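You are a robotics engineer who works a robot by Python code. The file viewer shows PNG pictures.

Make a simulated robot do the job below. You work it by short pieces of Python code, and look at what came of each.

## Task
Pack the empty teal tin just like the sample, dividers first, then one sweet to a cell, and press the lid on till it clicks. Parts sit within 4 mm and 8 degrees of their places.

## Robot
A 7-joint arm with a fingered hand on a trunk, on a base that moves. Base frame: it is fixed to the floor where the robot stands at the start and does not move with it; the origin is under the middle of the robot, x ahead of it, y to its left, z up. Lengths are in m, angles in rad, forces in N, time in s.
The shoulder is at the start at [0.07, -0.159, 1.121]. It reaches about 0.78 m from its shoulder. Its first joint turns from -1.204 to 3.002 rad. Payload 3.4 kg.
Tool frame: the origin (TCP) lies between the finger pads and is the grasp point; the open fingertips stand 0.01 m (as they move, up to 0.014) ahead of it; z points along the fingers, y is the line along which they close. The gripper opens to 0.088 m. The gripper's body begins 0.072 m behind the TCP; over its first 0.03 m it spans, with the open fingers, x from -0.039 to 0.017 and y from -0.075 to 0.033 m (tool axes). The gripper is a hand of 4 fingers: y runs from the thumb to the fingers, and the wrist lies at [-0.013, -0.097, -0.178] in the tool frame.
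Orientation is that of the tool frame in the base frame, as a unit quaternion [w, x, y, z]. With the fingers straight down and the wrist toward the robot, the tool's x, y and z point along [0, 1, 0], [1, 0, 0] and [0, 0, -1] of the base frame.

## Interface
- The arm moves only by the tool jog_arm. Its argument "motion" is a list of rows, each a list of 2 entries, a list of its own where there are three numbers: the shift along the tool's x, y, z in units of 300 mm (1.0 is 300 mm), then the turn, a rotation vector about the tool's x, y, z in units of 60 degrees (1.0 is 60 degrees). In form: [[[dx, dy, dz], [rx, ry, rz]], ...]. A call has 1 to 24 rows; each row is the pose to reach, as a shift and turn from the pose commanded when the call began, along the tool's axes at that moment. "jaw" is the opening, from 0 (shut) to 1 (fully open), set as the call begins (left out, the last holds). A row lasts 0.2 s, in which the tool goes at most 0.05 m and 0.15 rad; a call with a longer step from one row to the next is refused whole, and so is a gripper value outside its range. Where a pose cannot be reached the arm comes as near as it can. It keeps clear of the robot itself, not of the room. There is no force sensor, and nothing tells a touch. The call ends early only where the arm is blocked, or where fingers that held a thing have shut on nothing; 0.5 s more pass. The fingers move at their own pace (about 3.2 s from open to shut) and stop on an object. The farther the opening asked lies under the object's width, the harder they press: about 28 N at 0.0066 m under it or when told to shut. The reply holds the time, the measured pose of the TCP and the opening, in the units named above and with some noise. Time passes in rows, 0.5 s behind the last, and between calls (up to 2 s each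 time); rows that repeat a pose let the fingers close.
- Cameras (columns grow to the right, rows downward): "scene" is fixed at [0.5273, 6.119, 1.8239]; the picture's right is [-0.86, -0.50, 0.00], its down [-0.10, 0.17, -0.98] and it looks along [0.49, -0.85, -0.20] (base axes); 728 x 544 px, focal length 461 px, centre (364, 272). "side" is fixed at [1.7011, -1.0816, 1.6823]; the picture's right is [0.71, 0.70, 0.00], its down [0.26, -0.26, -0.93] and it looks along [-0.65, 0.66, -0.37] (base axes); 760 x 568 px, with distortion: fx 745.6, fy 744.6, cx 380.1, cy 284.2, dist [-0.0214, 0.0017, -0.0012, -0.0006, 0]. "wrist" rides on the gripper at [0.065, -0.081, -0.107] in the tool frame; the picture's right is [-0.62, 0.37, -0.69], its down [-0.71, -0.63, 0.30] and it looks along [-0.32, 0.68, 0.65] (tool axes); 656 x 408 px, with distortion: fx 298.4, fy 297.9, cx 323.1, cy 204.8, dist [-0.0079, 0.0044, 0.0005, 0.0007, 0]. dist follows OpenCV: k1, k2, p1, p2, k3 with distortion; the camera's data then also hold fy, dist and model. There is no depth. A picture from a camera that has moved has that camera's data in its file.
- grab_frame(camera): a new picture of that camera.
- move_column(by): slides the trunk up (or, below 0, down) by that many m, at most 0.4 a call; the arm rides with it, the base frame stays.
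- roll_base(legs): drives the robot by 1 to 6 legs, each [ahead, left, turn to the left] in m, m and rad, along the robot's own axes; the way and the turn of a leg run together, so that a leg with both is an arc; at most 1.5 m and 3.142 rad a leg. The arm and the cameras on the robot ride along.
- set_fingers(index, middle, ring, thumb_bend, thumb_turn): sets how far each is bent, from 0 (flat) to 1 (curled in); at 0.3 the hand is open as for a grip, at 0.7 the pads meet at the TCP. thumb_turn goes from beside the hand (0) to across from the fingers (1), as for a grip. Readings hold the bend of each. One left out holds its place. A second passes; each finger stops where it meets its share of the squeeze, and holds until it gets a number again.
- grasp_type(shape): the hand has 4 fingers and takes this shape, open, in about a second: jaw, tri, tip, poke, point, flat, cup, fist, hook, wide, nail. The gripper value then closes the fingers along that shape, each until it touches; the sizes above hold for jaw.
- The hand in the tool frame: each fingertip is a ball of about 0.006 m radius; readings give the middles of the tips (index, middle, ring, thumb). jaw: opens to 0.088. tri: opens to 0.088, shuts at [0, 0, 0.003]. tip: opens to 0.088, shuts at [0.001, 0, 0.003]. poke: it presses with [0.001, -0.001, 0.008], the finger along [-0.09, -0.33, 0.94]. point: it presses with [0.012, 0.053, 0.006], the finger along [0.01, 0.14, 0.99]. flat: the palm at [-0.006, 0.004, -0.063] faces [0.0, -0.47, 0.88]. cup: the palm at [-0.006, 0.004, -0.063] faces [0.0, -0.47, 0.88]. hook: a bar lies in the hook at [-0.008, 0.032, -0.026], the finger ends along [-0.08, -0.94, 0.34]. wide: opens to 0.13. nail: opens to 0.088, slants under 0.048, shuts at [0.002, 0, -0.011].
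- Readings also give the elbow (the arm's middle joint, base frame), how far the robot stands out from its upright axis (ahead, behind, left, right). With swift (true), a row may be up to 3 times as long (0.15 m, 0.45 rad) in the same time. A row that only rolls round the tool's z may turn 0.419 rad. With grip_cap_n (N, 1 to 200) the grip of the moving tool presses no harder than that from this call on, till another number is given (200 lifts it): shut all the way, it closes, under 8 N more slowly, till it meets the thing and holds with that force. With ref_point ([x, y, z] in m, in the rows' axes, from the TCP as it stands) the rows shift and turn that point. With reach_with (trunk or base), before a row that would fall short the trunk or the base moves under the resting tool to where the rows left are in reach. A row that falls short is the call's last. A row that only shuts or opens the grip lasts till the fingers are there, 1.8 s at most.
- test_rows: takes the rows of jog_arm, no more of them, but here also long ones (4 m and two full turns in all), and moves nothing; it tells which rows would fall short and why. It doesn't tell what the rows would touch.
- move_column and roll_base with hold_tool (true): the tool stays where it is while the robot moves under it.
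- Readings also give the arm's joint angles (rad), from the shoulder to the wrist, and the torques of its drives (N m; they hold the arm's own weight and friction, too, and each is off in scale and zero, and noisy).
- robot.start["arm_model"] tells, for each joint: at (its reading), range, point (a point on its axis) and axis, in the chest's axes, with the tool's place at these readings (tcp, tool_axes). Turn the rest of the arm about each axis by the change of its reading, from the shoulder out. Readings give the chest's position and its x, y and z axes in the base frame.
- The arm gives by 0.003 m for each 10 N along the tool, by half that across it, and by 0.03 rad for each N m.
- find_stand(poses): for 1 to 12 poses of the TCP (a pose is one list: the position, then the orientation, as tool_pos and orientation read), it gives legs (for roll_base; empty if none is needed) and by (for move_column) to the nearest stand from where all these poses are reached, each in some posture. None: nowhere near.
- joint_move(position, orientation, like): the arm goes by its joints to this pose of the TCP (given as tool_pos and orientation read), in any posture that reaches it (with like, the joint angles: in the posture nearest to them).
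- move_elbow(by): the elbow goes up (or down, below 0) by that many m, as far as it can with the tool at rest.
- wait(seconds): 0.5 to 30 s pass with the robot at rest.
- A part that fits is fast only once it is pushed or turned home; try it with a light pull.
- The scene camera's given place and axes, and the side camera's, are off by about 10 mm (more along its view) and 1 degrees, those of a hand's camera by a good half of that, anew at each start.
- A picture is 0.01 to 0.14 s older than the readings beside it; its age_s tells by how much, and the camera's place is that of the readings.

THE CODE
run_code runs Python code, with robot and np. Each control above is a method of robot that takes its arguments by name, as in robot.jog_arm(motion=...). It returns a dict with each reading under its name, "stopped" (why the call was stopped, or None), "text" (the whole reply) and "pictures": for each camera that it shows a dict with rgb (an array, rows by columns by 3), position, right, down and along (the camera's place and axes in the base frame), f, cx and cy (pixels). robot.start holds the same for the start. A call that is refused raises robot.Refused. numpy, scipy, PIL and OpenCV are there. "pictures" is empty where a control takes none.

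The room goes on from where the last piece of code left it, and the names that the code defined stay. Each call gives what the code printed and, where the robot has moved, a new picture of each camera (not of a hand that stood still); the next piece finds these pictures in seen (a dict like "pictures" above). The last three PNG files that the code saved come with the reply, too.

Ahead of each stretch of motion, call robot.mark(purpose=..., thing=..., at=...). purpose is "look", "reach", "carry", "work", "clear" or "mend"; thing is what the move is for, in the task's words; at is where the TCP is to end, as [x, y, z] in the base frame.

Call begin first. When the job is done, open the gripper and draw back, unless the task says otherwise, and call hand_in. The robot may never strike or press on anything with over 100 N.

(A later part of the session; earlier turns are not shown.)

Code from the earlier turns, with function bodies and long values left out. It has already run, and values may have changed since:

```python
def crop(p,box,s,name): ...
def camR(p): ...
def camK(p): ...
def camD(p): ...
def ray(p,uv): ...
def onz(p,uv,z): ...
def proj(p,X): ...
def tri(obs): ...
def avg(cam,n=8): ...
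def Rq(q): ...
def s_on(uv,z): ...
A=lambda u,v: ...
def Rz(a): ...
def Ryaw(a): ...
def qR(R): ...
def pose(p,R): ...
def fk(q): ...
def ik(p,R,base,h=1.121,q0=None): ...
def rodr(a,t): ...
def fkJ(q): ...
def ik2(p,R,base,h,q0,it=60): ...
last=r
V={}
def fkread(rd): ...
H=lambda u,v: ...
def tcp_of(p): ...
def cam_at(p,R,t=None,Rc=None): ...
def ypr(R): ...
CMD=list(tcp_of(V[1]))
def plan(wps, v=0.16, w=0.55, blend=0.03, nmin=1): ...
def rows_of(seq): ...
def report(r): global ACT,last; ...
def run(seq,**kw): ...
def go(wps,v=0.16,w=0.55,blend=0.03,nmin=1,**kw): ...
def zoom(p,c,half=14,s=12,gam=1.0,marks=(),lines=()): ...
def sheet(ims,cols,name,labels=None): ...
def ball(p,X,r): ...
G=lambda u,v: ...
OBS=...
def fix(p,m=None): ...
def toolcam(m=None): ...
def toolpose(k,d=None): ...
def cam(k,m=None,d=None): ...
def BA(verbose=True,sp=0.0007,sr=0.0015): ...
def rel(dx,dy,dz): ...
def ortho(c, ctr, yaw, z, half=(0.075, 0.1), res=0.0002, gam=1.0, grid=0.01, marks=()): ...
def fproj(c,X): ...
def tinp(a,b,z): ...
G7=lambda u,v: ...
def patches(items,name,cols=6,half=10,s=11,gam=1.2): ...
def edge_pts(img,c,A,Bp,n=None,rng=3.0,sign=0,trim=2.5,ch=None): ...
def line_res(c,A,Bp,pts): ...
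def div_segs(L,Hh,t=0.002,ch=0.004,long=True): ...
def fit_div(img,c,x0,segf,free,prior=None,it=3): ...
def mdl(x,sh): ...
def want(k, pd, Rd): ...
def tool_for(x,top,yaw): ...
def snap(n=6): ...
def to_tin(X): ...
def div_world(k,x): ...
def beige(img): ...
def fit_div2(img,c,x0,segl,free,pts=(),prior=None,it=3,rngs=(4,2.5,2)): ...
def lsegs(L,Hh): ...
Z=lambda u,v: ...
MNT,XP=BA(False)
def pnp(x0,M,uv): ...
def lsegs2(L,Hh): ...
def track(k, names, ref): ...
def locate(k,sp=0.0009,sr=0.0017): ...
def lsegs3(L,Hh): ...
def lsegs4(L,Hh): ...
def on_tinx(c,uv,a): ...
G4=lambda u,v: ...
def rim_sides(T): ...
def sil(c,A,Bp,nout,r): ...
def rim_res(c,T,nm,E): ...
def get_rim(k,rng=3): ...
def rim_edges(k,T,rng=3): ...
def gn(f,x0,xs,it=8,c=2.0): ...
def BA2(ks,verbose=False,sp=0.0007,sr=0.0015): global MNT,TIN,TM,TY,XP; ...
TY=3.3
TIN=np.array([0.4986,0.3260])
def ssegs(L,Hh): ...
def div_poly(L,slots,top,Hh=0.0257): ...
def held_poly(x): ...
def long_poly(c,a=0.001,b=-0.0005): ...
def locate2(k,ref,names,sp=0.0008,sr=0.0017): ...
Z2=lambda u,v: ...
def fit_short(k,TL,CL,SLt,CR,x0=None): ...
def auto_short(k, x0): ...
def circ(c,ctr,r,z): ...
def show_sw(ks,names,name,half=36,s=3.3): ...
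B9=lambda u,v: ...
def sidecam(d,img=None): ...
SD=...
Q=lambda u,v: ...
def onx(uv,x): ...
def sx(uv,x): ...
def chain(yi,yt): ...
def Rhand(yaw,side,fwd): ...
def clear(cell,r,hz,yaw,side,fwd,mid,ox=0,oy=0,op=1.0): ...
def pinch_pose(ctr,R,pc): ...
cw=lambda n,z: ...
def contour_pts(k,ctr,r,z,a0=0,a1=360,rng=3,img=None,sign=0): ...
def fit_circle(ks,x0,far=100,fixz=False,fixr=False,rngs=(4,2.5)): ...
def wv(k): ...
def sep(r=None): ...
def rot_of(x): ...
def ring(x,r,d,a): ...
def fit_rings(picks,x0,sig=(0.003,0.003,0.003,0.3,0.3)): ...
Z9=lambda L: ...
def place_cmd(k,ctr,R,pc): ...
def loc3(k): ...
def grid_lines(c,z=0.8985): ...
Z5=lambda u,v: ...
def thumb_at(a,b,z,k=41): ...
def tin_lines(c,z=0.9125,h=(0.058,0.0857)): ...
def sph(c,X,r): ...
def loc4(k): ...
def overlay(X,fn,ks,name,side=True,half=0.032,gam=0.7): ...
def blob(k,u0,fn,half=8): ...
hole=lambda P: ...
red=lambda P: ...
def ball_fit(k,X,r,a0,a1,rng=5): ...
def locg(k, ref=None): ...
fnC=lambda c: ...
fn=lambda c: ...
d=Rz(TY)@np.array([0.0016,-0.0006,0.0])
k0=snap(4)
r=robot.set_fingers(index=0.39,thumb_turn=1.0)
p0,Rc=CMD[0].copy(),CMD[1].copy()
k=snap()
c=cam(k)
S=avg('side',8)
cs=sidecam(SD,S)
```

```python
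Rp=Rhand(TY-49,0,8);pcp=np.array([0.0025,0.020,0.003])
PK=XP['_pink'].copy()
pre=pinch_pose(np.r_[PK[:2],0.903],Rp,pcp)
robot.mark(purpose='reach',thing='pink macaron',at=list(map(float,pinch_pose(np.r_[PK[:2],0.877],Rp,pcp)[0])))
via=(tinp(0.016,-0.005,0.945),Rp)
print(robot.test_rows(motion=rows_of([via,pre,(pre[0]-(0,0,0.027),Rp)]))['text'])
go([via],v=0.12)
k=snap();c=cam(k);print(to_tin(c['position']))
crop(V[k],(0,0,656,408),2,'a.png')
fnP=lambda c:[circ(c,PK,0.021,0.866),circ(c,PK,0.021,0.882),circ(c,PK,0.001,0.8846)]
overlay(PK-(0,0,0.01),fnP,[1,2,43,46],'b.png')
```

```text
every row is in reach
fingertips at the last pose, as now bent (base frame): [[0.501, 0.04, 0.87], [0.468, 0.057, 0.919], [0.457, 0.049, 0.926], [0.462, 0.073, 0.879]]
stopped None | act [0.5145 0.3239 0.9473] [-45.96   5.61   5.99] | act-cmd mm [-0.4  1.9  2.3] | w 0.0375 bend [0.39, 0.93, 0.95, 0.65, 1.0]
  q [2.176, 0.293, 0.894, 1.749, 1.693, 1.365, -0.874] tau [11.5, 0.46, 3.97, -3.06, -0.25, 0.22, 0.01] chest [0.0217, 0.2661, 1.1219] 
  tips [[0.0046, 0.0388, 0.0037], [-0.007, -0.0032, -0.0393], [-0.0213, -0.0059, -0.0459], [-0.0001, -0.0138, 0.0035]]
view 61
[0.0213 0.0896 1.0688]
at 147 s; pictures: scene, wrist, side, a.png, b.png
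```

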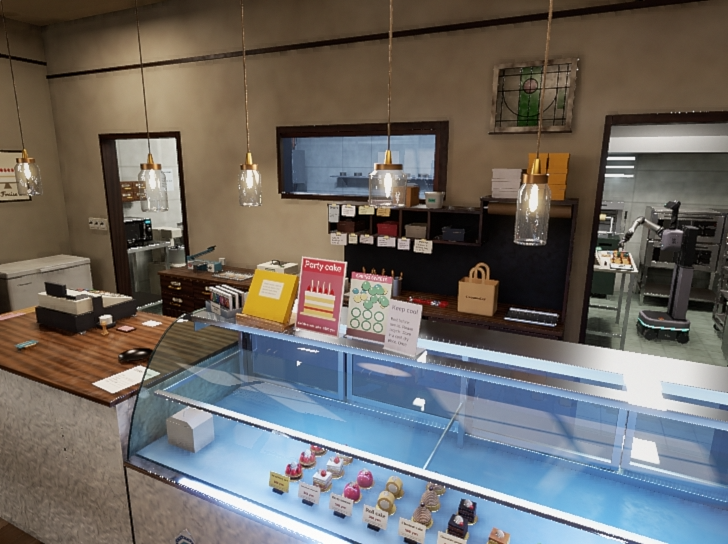

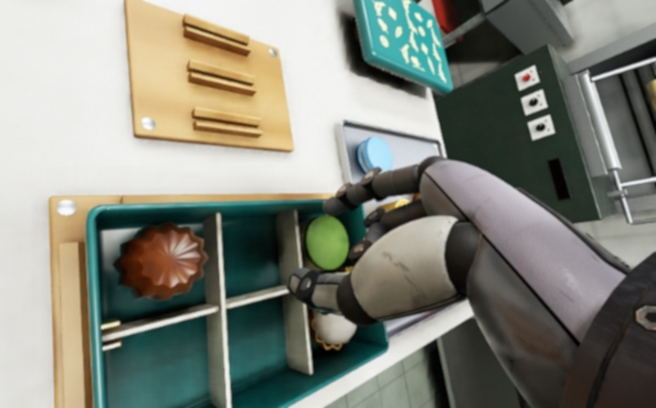

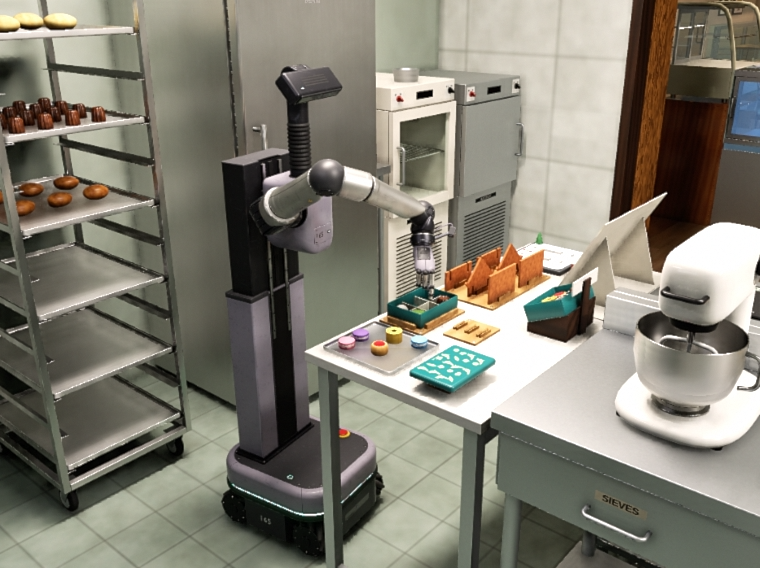

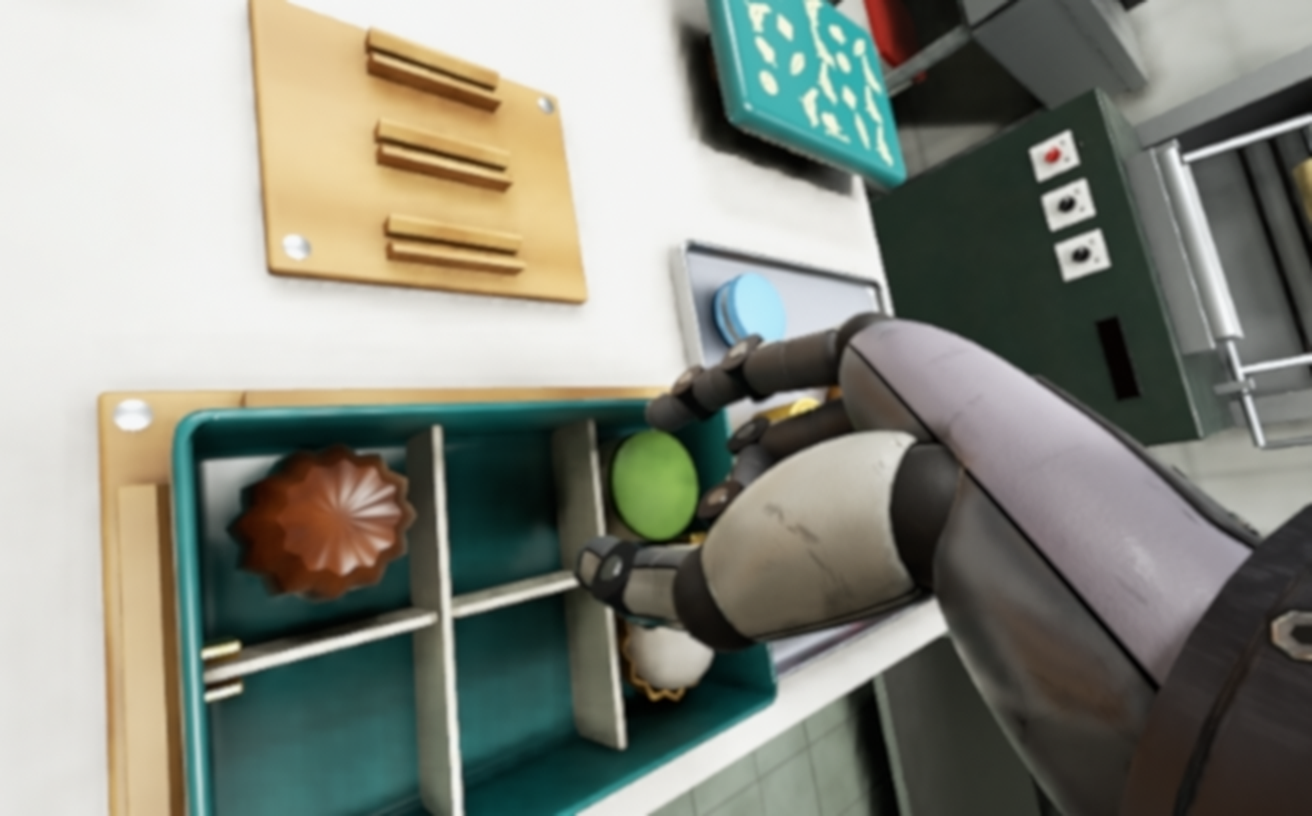

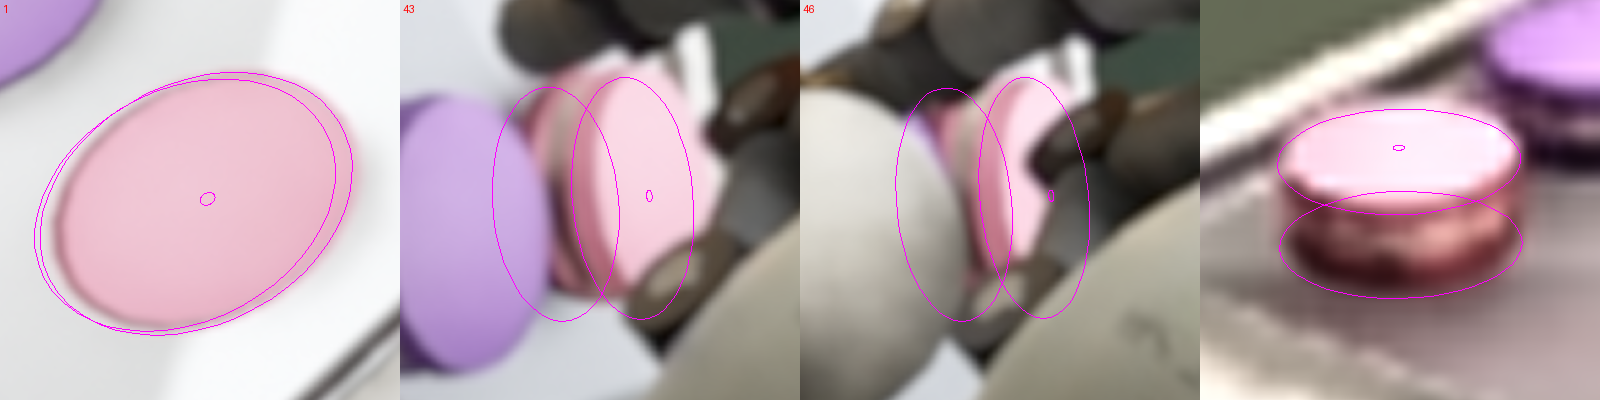

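```python
k=61
for n,u in (('rackS',(297,246.5)),('bS2',(133,415.5))): OBS[n][k]=np.array(u)/2-0.25
track(k,['rackNR'],38)
locate(k);c=cam(k)
ortho(c,TIN,TY,0.9125,half=(0.07,0.1),res=0.00015,gam=0.7).save('a.png')
ortho(c,TIN,TY,0.8985,half=(0.07,0.1),res=0.00015,gam=0.7).save('b.png')
sheet([ortho(c,tinp(0.03,0.05,0)[:2],TY,z_,half=(0.04,0.04),res=0.00015,gam=0.6) for z_ in (0.906,0.901,0.8725)],3,'c.png')
```

```text
rackNR 0.99 [-0.2  1. ]; 
DV [ 0.2  0.5  1.1 -0.2 -0.4  0.3] rms 0.19225363001386184 true-cmd [-0.1  2.4  3.4]
at 147 s; pictures: a.png, b.png, c.png
```

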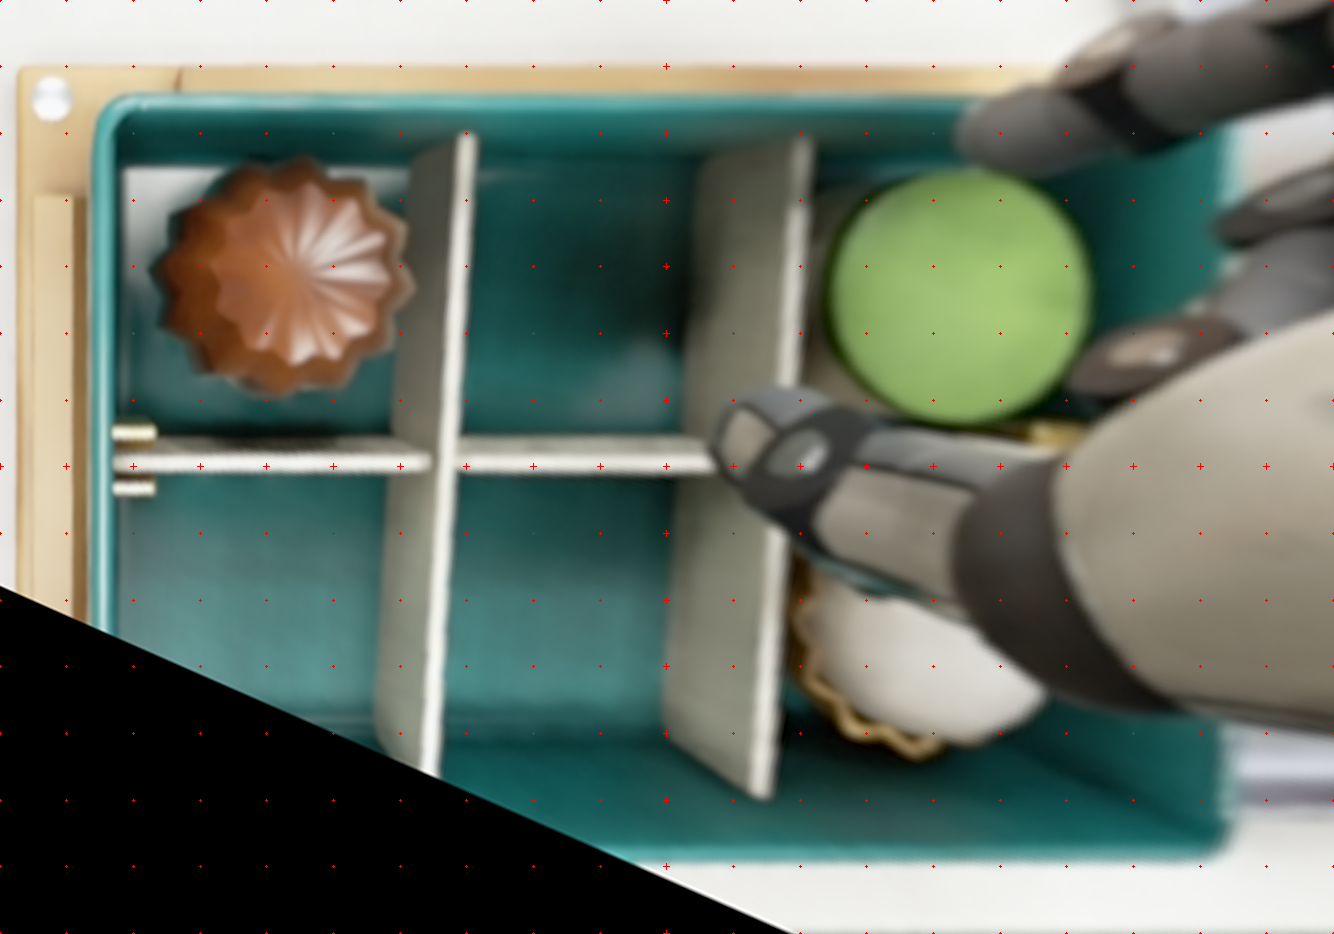

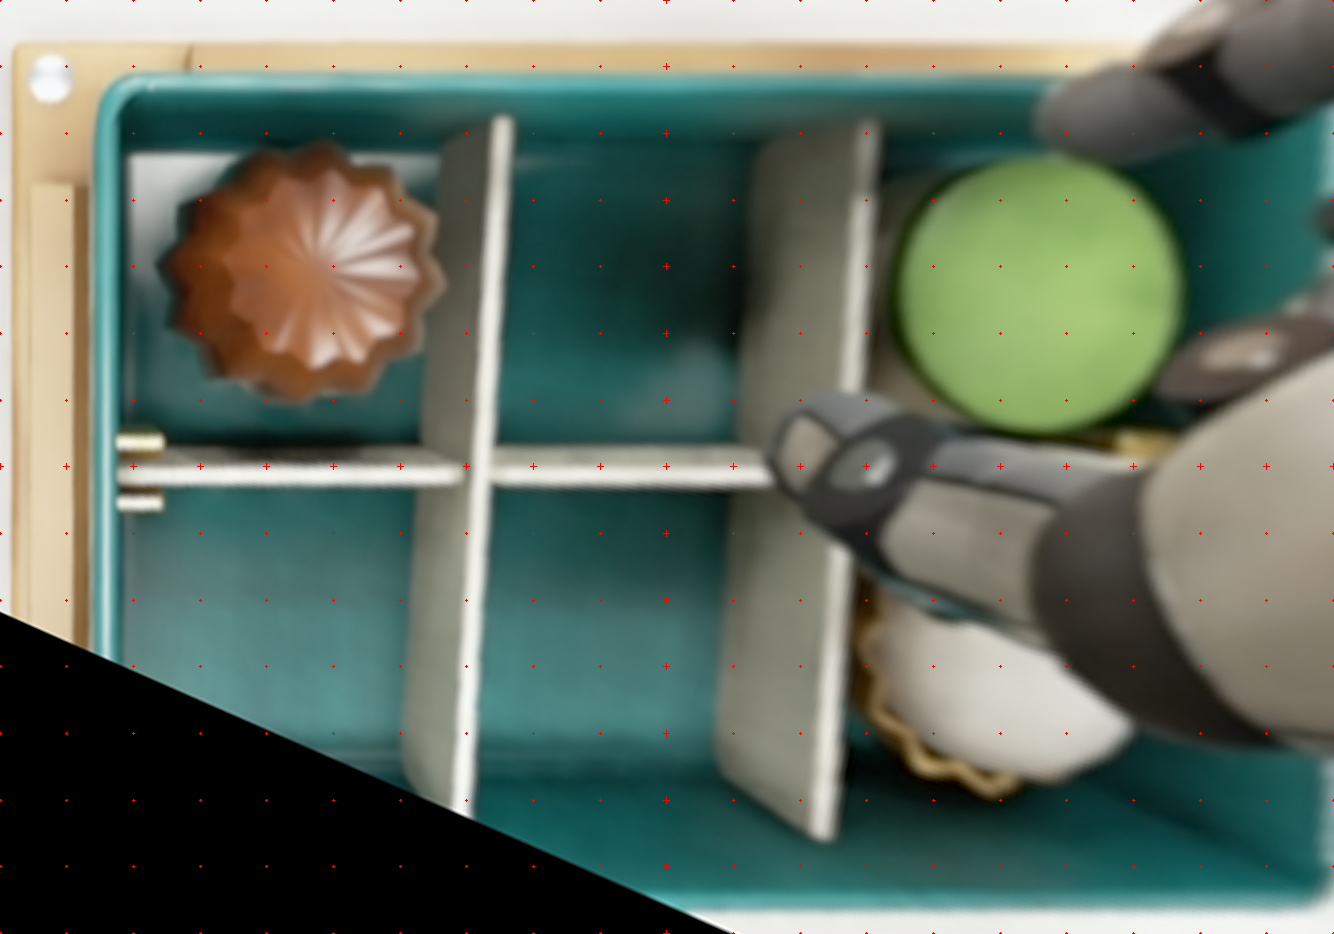

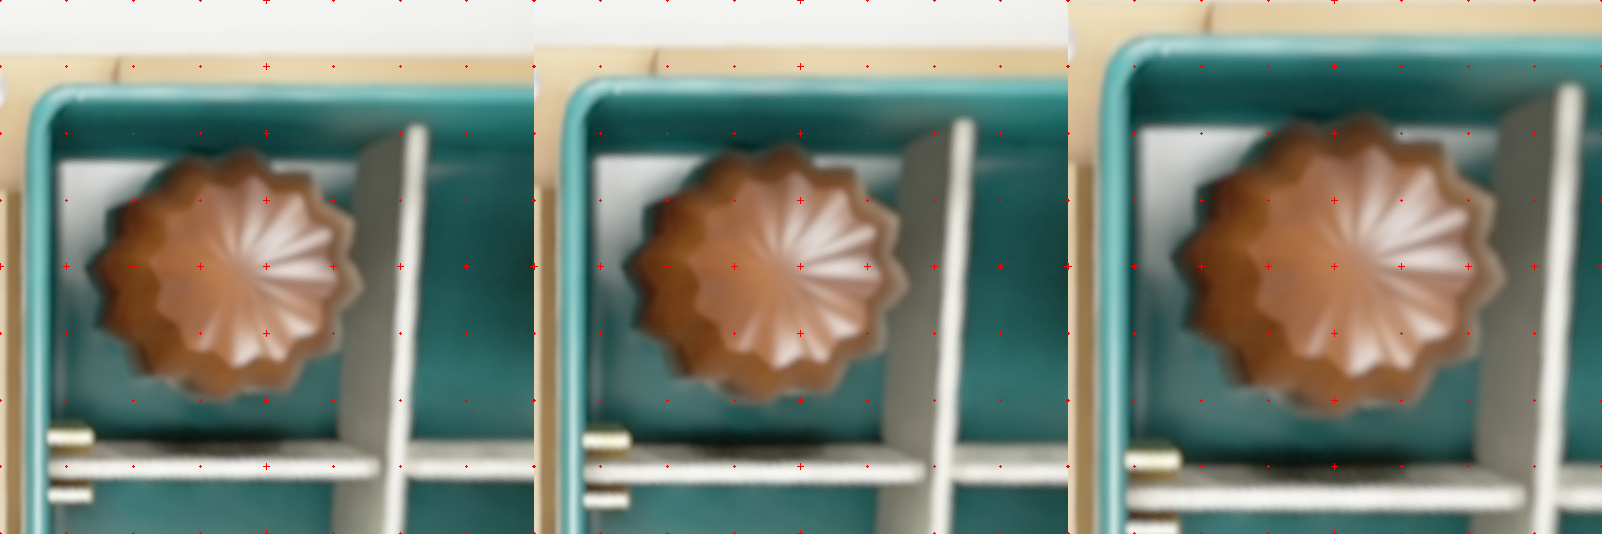

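```python
Rq=Rhand(TY-50,-8,12);ix=np.array([0.005,0.049,0.002])
a=pinch_pose(tinp(0.0434,0.0361,0.935),Rq,ix);b=pinch_pose(tinp(0.0434,0.0361,0.918),Rq,ix);e=pinch_pose(tinp(0.041,0.0397,0.888),Rq,ix)
print(robot.test_rows(motion=rows_of([a,b,e]))['text'])
robot.mark(purpose='mend',thing='canele',at=list(map(float,e[0])))
go([a,b],v=0.05,blend=0.008,nmin=8,jaw=1.0);print(last['shape'])
k=snap();track(k,['rackS','bS2','rackNR'],61);locate(k);c=cam(k)
print(to_tin(wv(k))*1e3)
crop(V[k],(0,0,656,408),2,'a.png')
ortho(c,TIN,TY,0.9125,half=(0.07,0.1),res=0.00015,gam=0.7).save('b.png')
```

```text
every row is in reach
fingertips at the last pose, as now bent (base frame): [[0.531, 0.375, 0.887], [0.495, 0.387, 0.935], [0.483, 0.378, 0.941], [0.492, 0.409, 0.898]]
stopped None | act [0.5032 0.3967 0.9305] [-47.94   2.38  14.47] | act-cmd mm [-0.2  2.8  3.2] | w 0.083 bend [0.3, 0.93, 0.95, 0.34, 0.98]
  q [2.101, 0.157, 0.955, 1.677, 1.677, 1.278, -0.679] tau [11.62, 0.48, 4.02, -3.05, -0.31, 0.14, 0.06] chest [0.0217, 0.2665, 1.1219] 
  tips [[0.0012, 0.0485, 0.0028], [-0.007, -0.0032, -0.0393], [-0.0213, -0.0059, -0.0459], [0.0001, -0.0498, 0.0016]]
tip
view 62
rackS 0.82 [-1.2  0.6]; bS2 0.6 [-1.2 -0.2]; rackNR 1.0 [-1.  1.]; 
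DV [ 0.5 -0.7  1.  -0.5 -0.4 -0. ] rms 0.15514113135276153 true-cmd [0.2 2.2 4.2]
[[ 40.3087  34.6945 918.7219]
 [  2.6196  57.8497 969.2779]
 [-10.0288  49.4566 974.2693]
 [-22.1732 107.3939 940.547 ]]
at 150 s; pictures: scene, wrist, side, a.png, b.png
```

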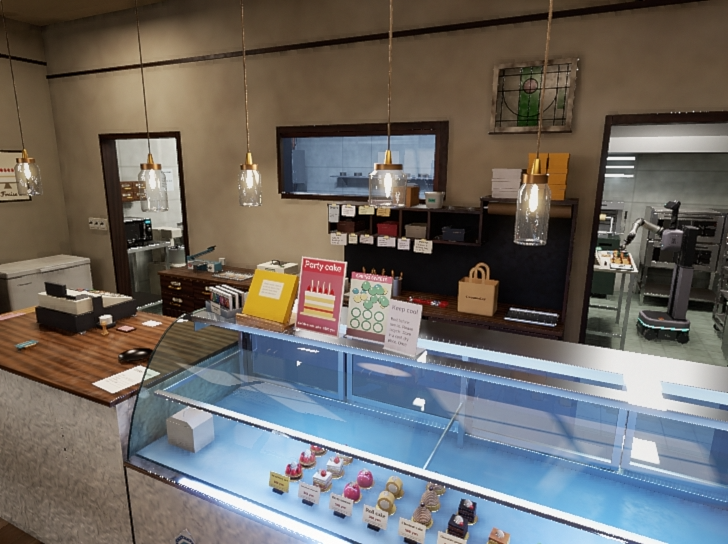

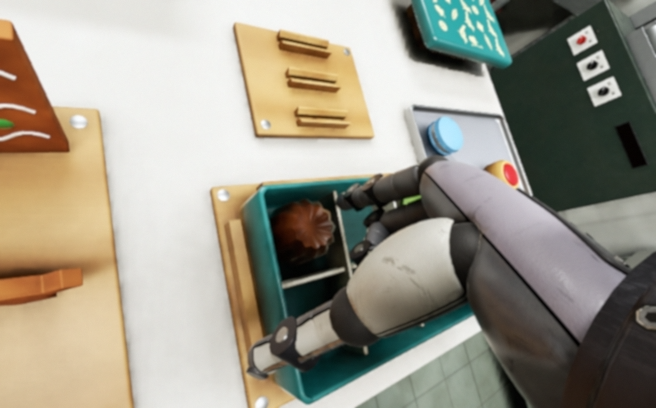

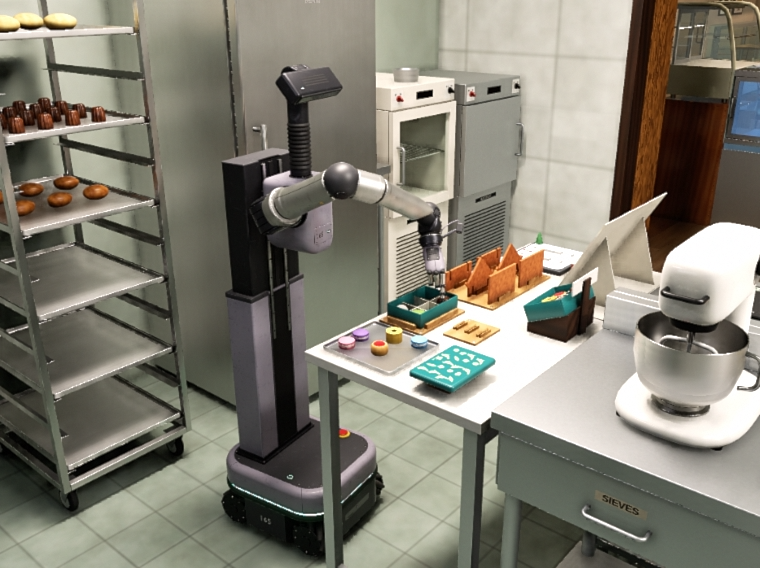

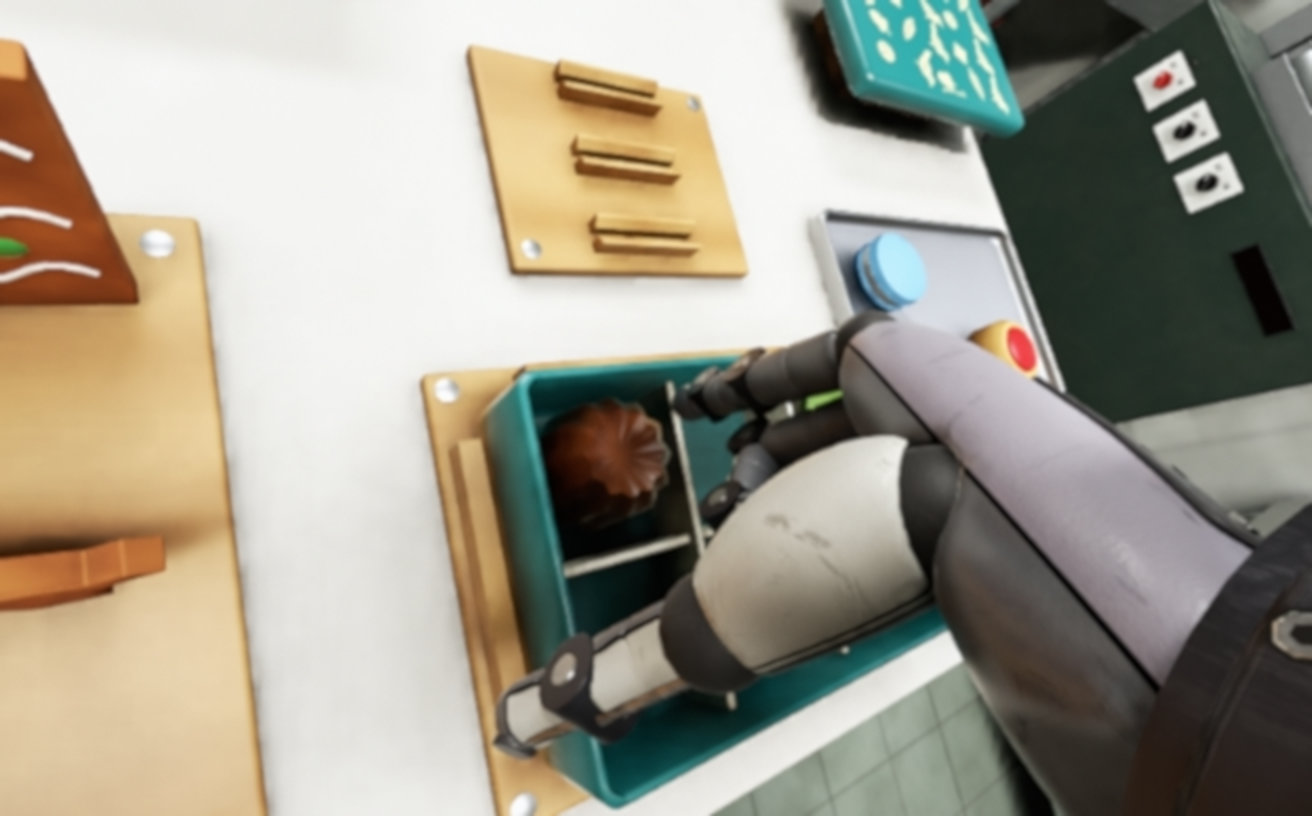

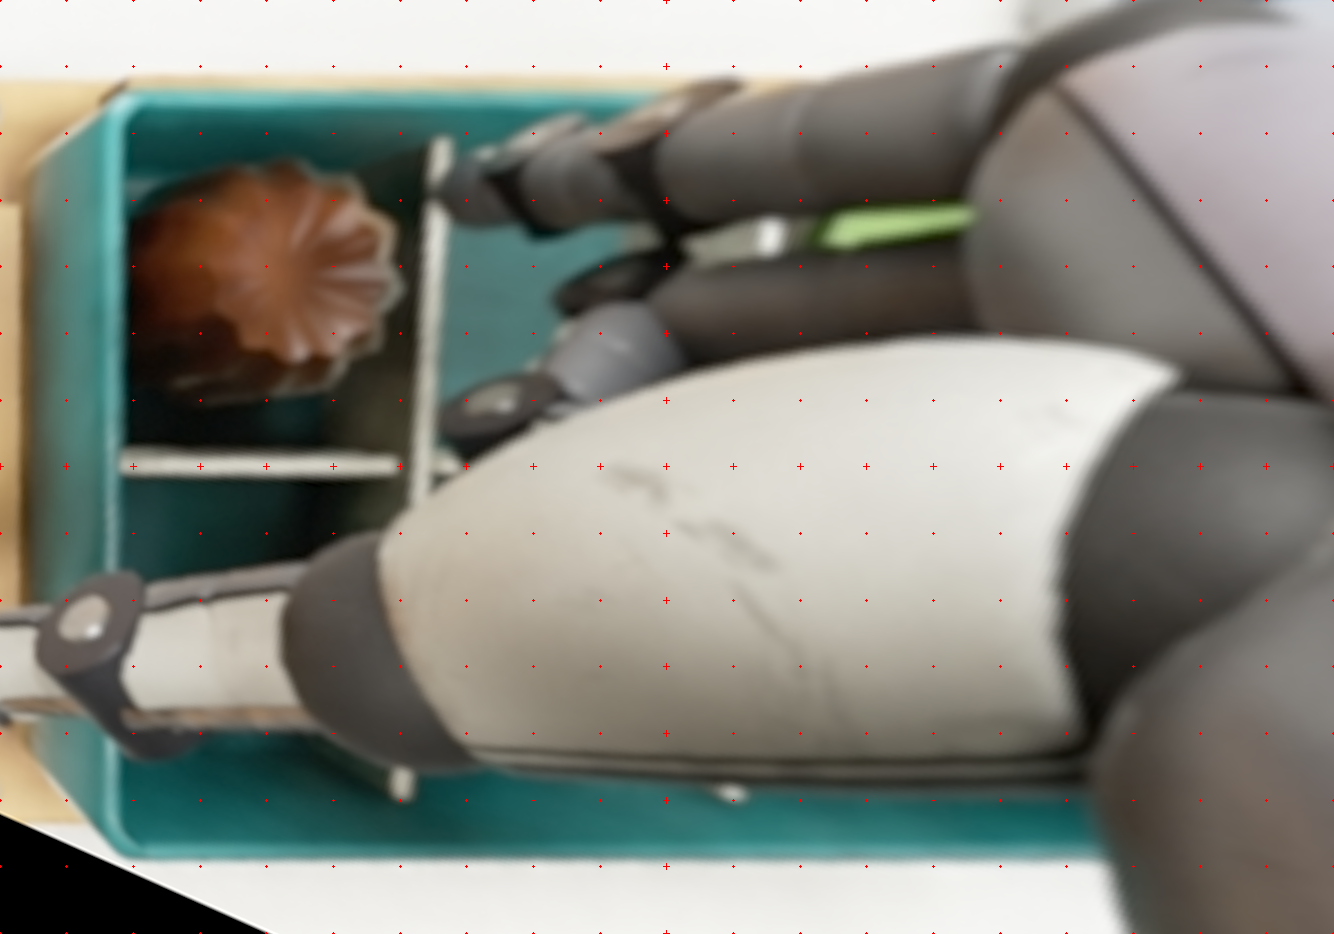

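```python
p0,Rc=CMD[0].copy(),CMD[1].copy();T_=lambda *a:Rz(TY)@np.array(a)/1e3
go([(p0+T_(3.5,0.6,-8),Rc),(p0+T_(3.5,0.6,-30),Rc)],v=0.035,blend=0.003)
k0=snap(4);track(k0,['rackNR'],62);locate(k0);print(to_tin(wv(k0))[0]*1e3)
if (ACT[0]-CMD[0])[2]<0.0055:
    p1=CMD[0].copy();run([(p1+T_(-2.4,3.4,0)*f,Rc) for f in (0.25,0.5,0.75,1)])
k=snap();track(k,['rackNR'],62);locate(k);c=cam(k)
print(to_tin(wv(k))*1e3)
sheet([ortho(cam(kk),tinp(0.025,0.05,0)[:2],TY,z_,half=(0.04,0.04),res=0.00015,gam=0.6) for z_ in (0.906,0.9125) for kk in (62,k0,k)],3,'c.png')
```

```text
stopped None | act [0.5082 0.3965 0.8994] [-47.89   2.33  14.38] | act-cmd mm [1.4 1.8 2. ] | w 0.083 bend [0.3, 0.93, 0.95, 0.34, 0.98]
  q [2.04, 0.133, 0.916, 1.653, 1.63, 1.232, -0.649] tau [11.8, 0.25, 4.02, -3.37, -0.23, 0.16, 0.03] chest [0.0217, 0.2664, 1.1219] 
  tips [[0.0012, 0.0485, 0.0028], [-0.007, -0.0032, -0.0393], [-0.0213, -0.0059, -0.0459], [0.0001, -0.0498, 0.0016]]
view 63
rackNR 0.99 [-1.   0.2]; 
DV [-0.  -0.5  0.6 -0.3 -0.2 -0.2] rms 0.09540223458061194 true-cmd [1.4 1.3 2.7]
[ 44.9434  34.3548 887.2595]
stopped None | act [0.5043 0.3997 0.8992] [-47.81   2.35  14.38] | act-cmd mm [0.1 1.8 1.9] | w 0.083 bend [0.3, 0.93, 0.95, 0.34, 0.98]
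  q [2.039, 0.12, 0.922, 1.653, 1.634, 1.236, -0.641] tau [11.8, 0.4, 4.22, -3.28, -0.22, 0.19, 0.06] chest [0.0217, 0.2665, 1.1219] 
  tips [[-0.0003, 0.0501, 0.0024], [-0.007, -0.0032, -0.0393], [-0.0213, -0.0059, -0.0459], [0.0001, -0.0498, 0.0016]]
view 64
rackNR 0.99 [0.  0.4]; 
DV [ 0.3 -0.   0.2 -0.1 -0.1  0.1] rms 0.04533887161063588 true-cmd [0.4 1.8 2.1]
[[ 41.4827  36.116  886.5739]
 [  3.8588  61.4582 937.2383]
 [ -8.7735  53.0417 942.2311]
 [-21.029  110.9155 908.44  ]]
at 153 s; pictures: scene, wrist, side, c.png
```

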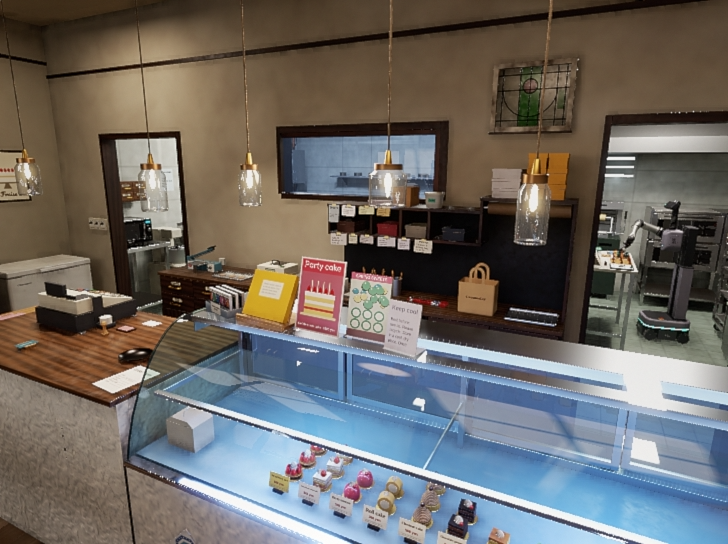

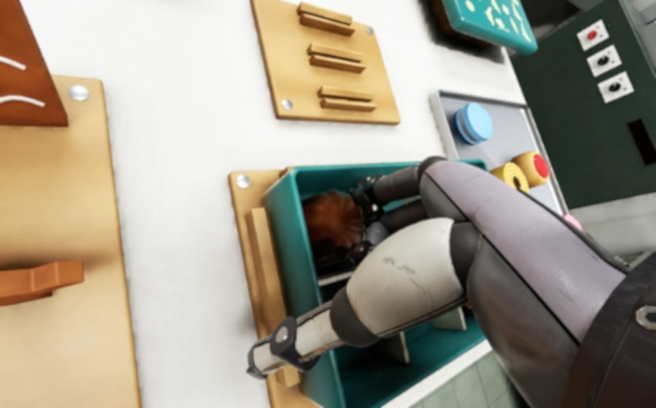

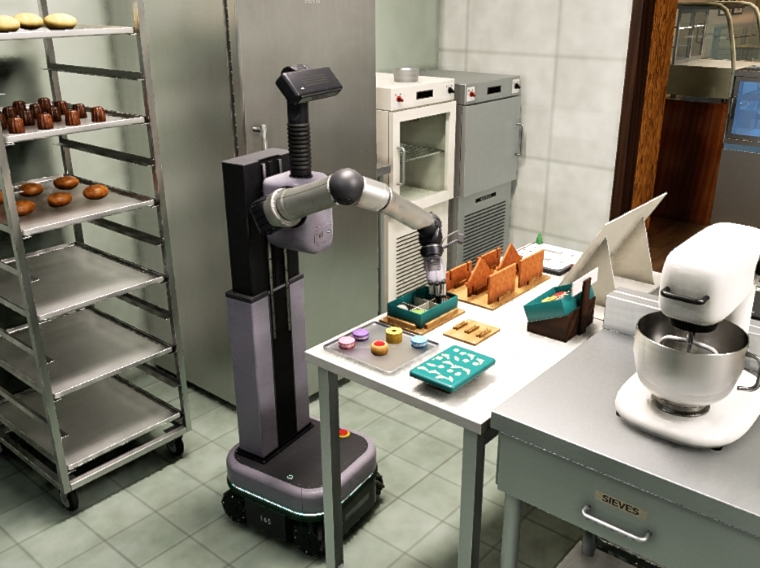

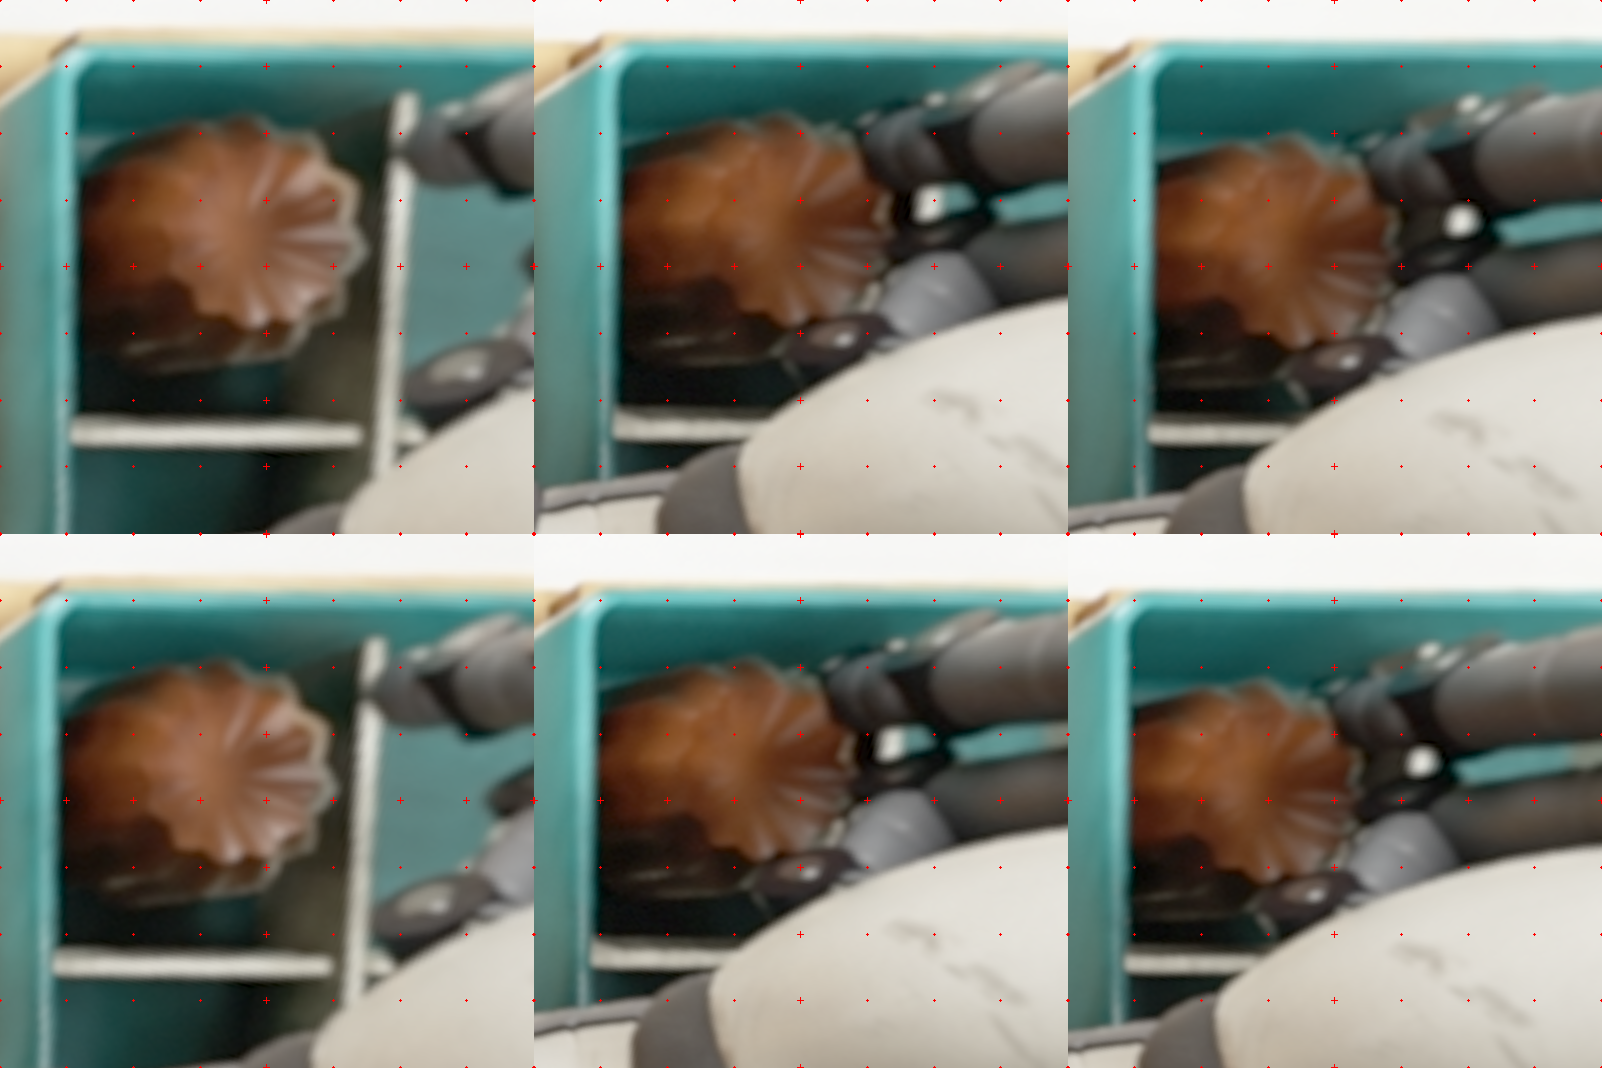

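```python
p0,Rc=CMD[0].copy(),CMD[1].copy()
robot.mark(purpose='reach',thing='pink macaron',at=list(map(float,pinch_pose(np.r_[PK[:2],0.877],Rp,pcp)[0])))
go([(p0+T_(2,-2.2,2),Rc),(p0+T_(2,-2.2,40),Rc),via],v=0.07,blend=0.004)
k=snap();track(k,['rackS','bS2','rackNR'],61);locate(k);c=cam(k)
ortho(c,TIN,TY,0.8985,half=(0.07,0.1),res=0.00015,gam=0.7).save('b.png')
sheet([ortho(cam(kk),tinp(0.03,0.05,0)[:2],TY,z_,half=(0.04,0.04),res=0.00015,gam=0.6) for kk in (61,k) for z_ in (0.906,0.901,0.9125)],3,'c.png')
```

```text
stopped None | act [0.5148 0.3233 0.9475] [-46.02   5.59   6.11] | act-cmd mm [-0.   1.4  2.5] | w 0.083 bend [0.3, 0.93, 0.95, 0.34, 0.98]
  q [2.175, 0.291, 0.892, 1.747, 1.691, 1.365, -0.876] tau [12.26, 0.52, 3.91, -3.47, -0.27, 0.24, -0.03] chest [0.0218, 0.2662, 1.1219] 
  tips [[-0.0003, 0.0495, 0.0018], [-0.007, -0.0032, -0.0393], [-0.0213, -0.0059, -0.0459], [0.0001, -0.0498, 0.0016]]
view 65
rackS 1.0 [1.4 1.6]; bS2 0.99 [2.  1.6]; rackNR 1.0 [0.4 1.4]; 
DV [ 0.7  0.8  0.8 -0.2 -0.4  0.6] rms 0.22423636974655486 true-cmd [0.6 2.2 3.2]
at 155 s; pictures: scene, wrist, side, b.png, c.png
```

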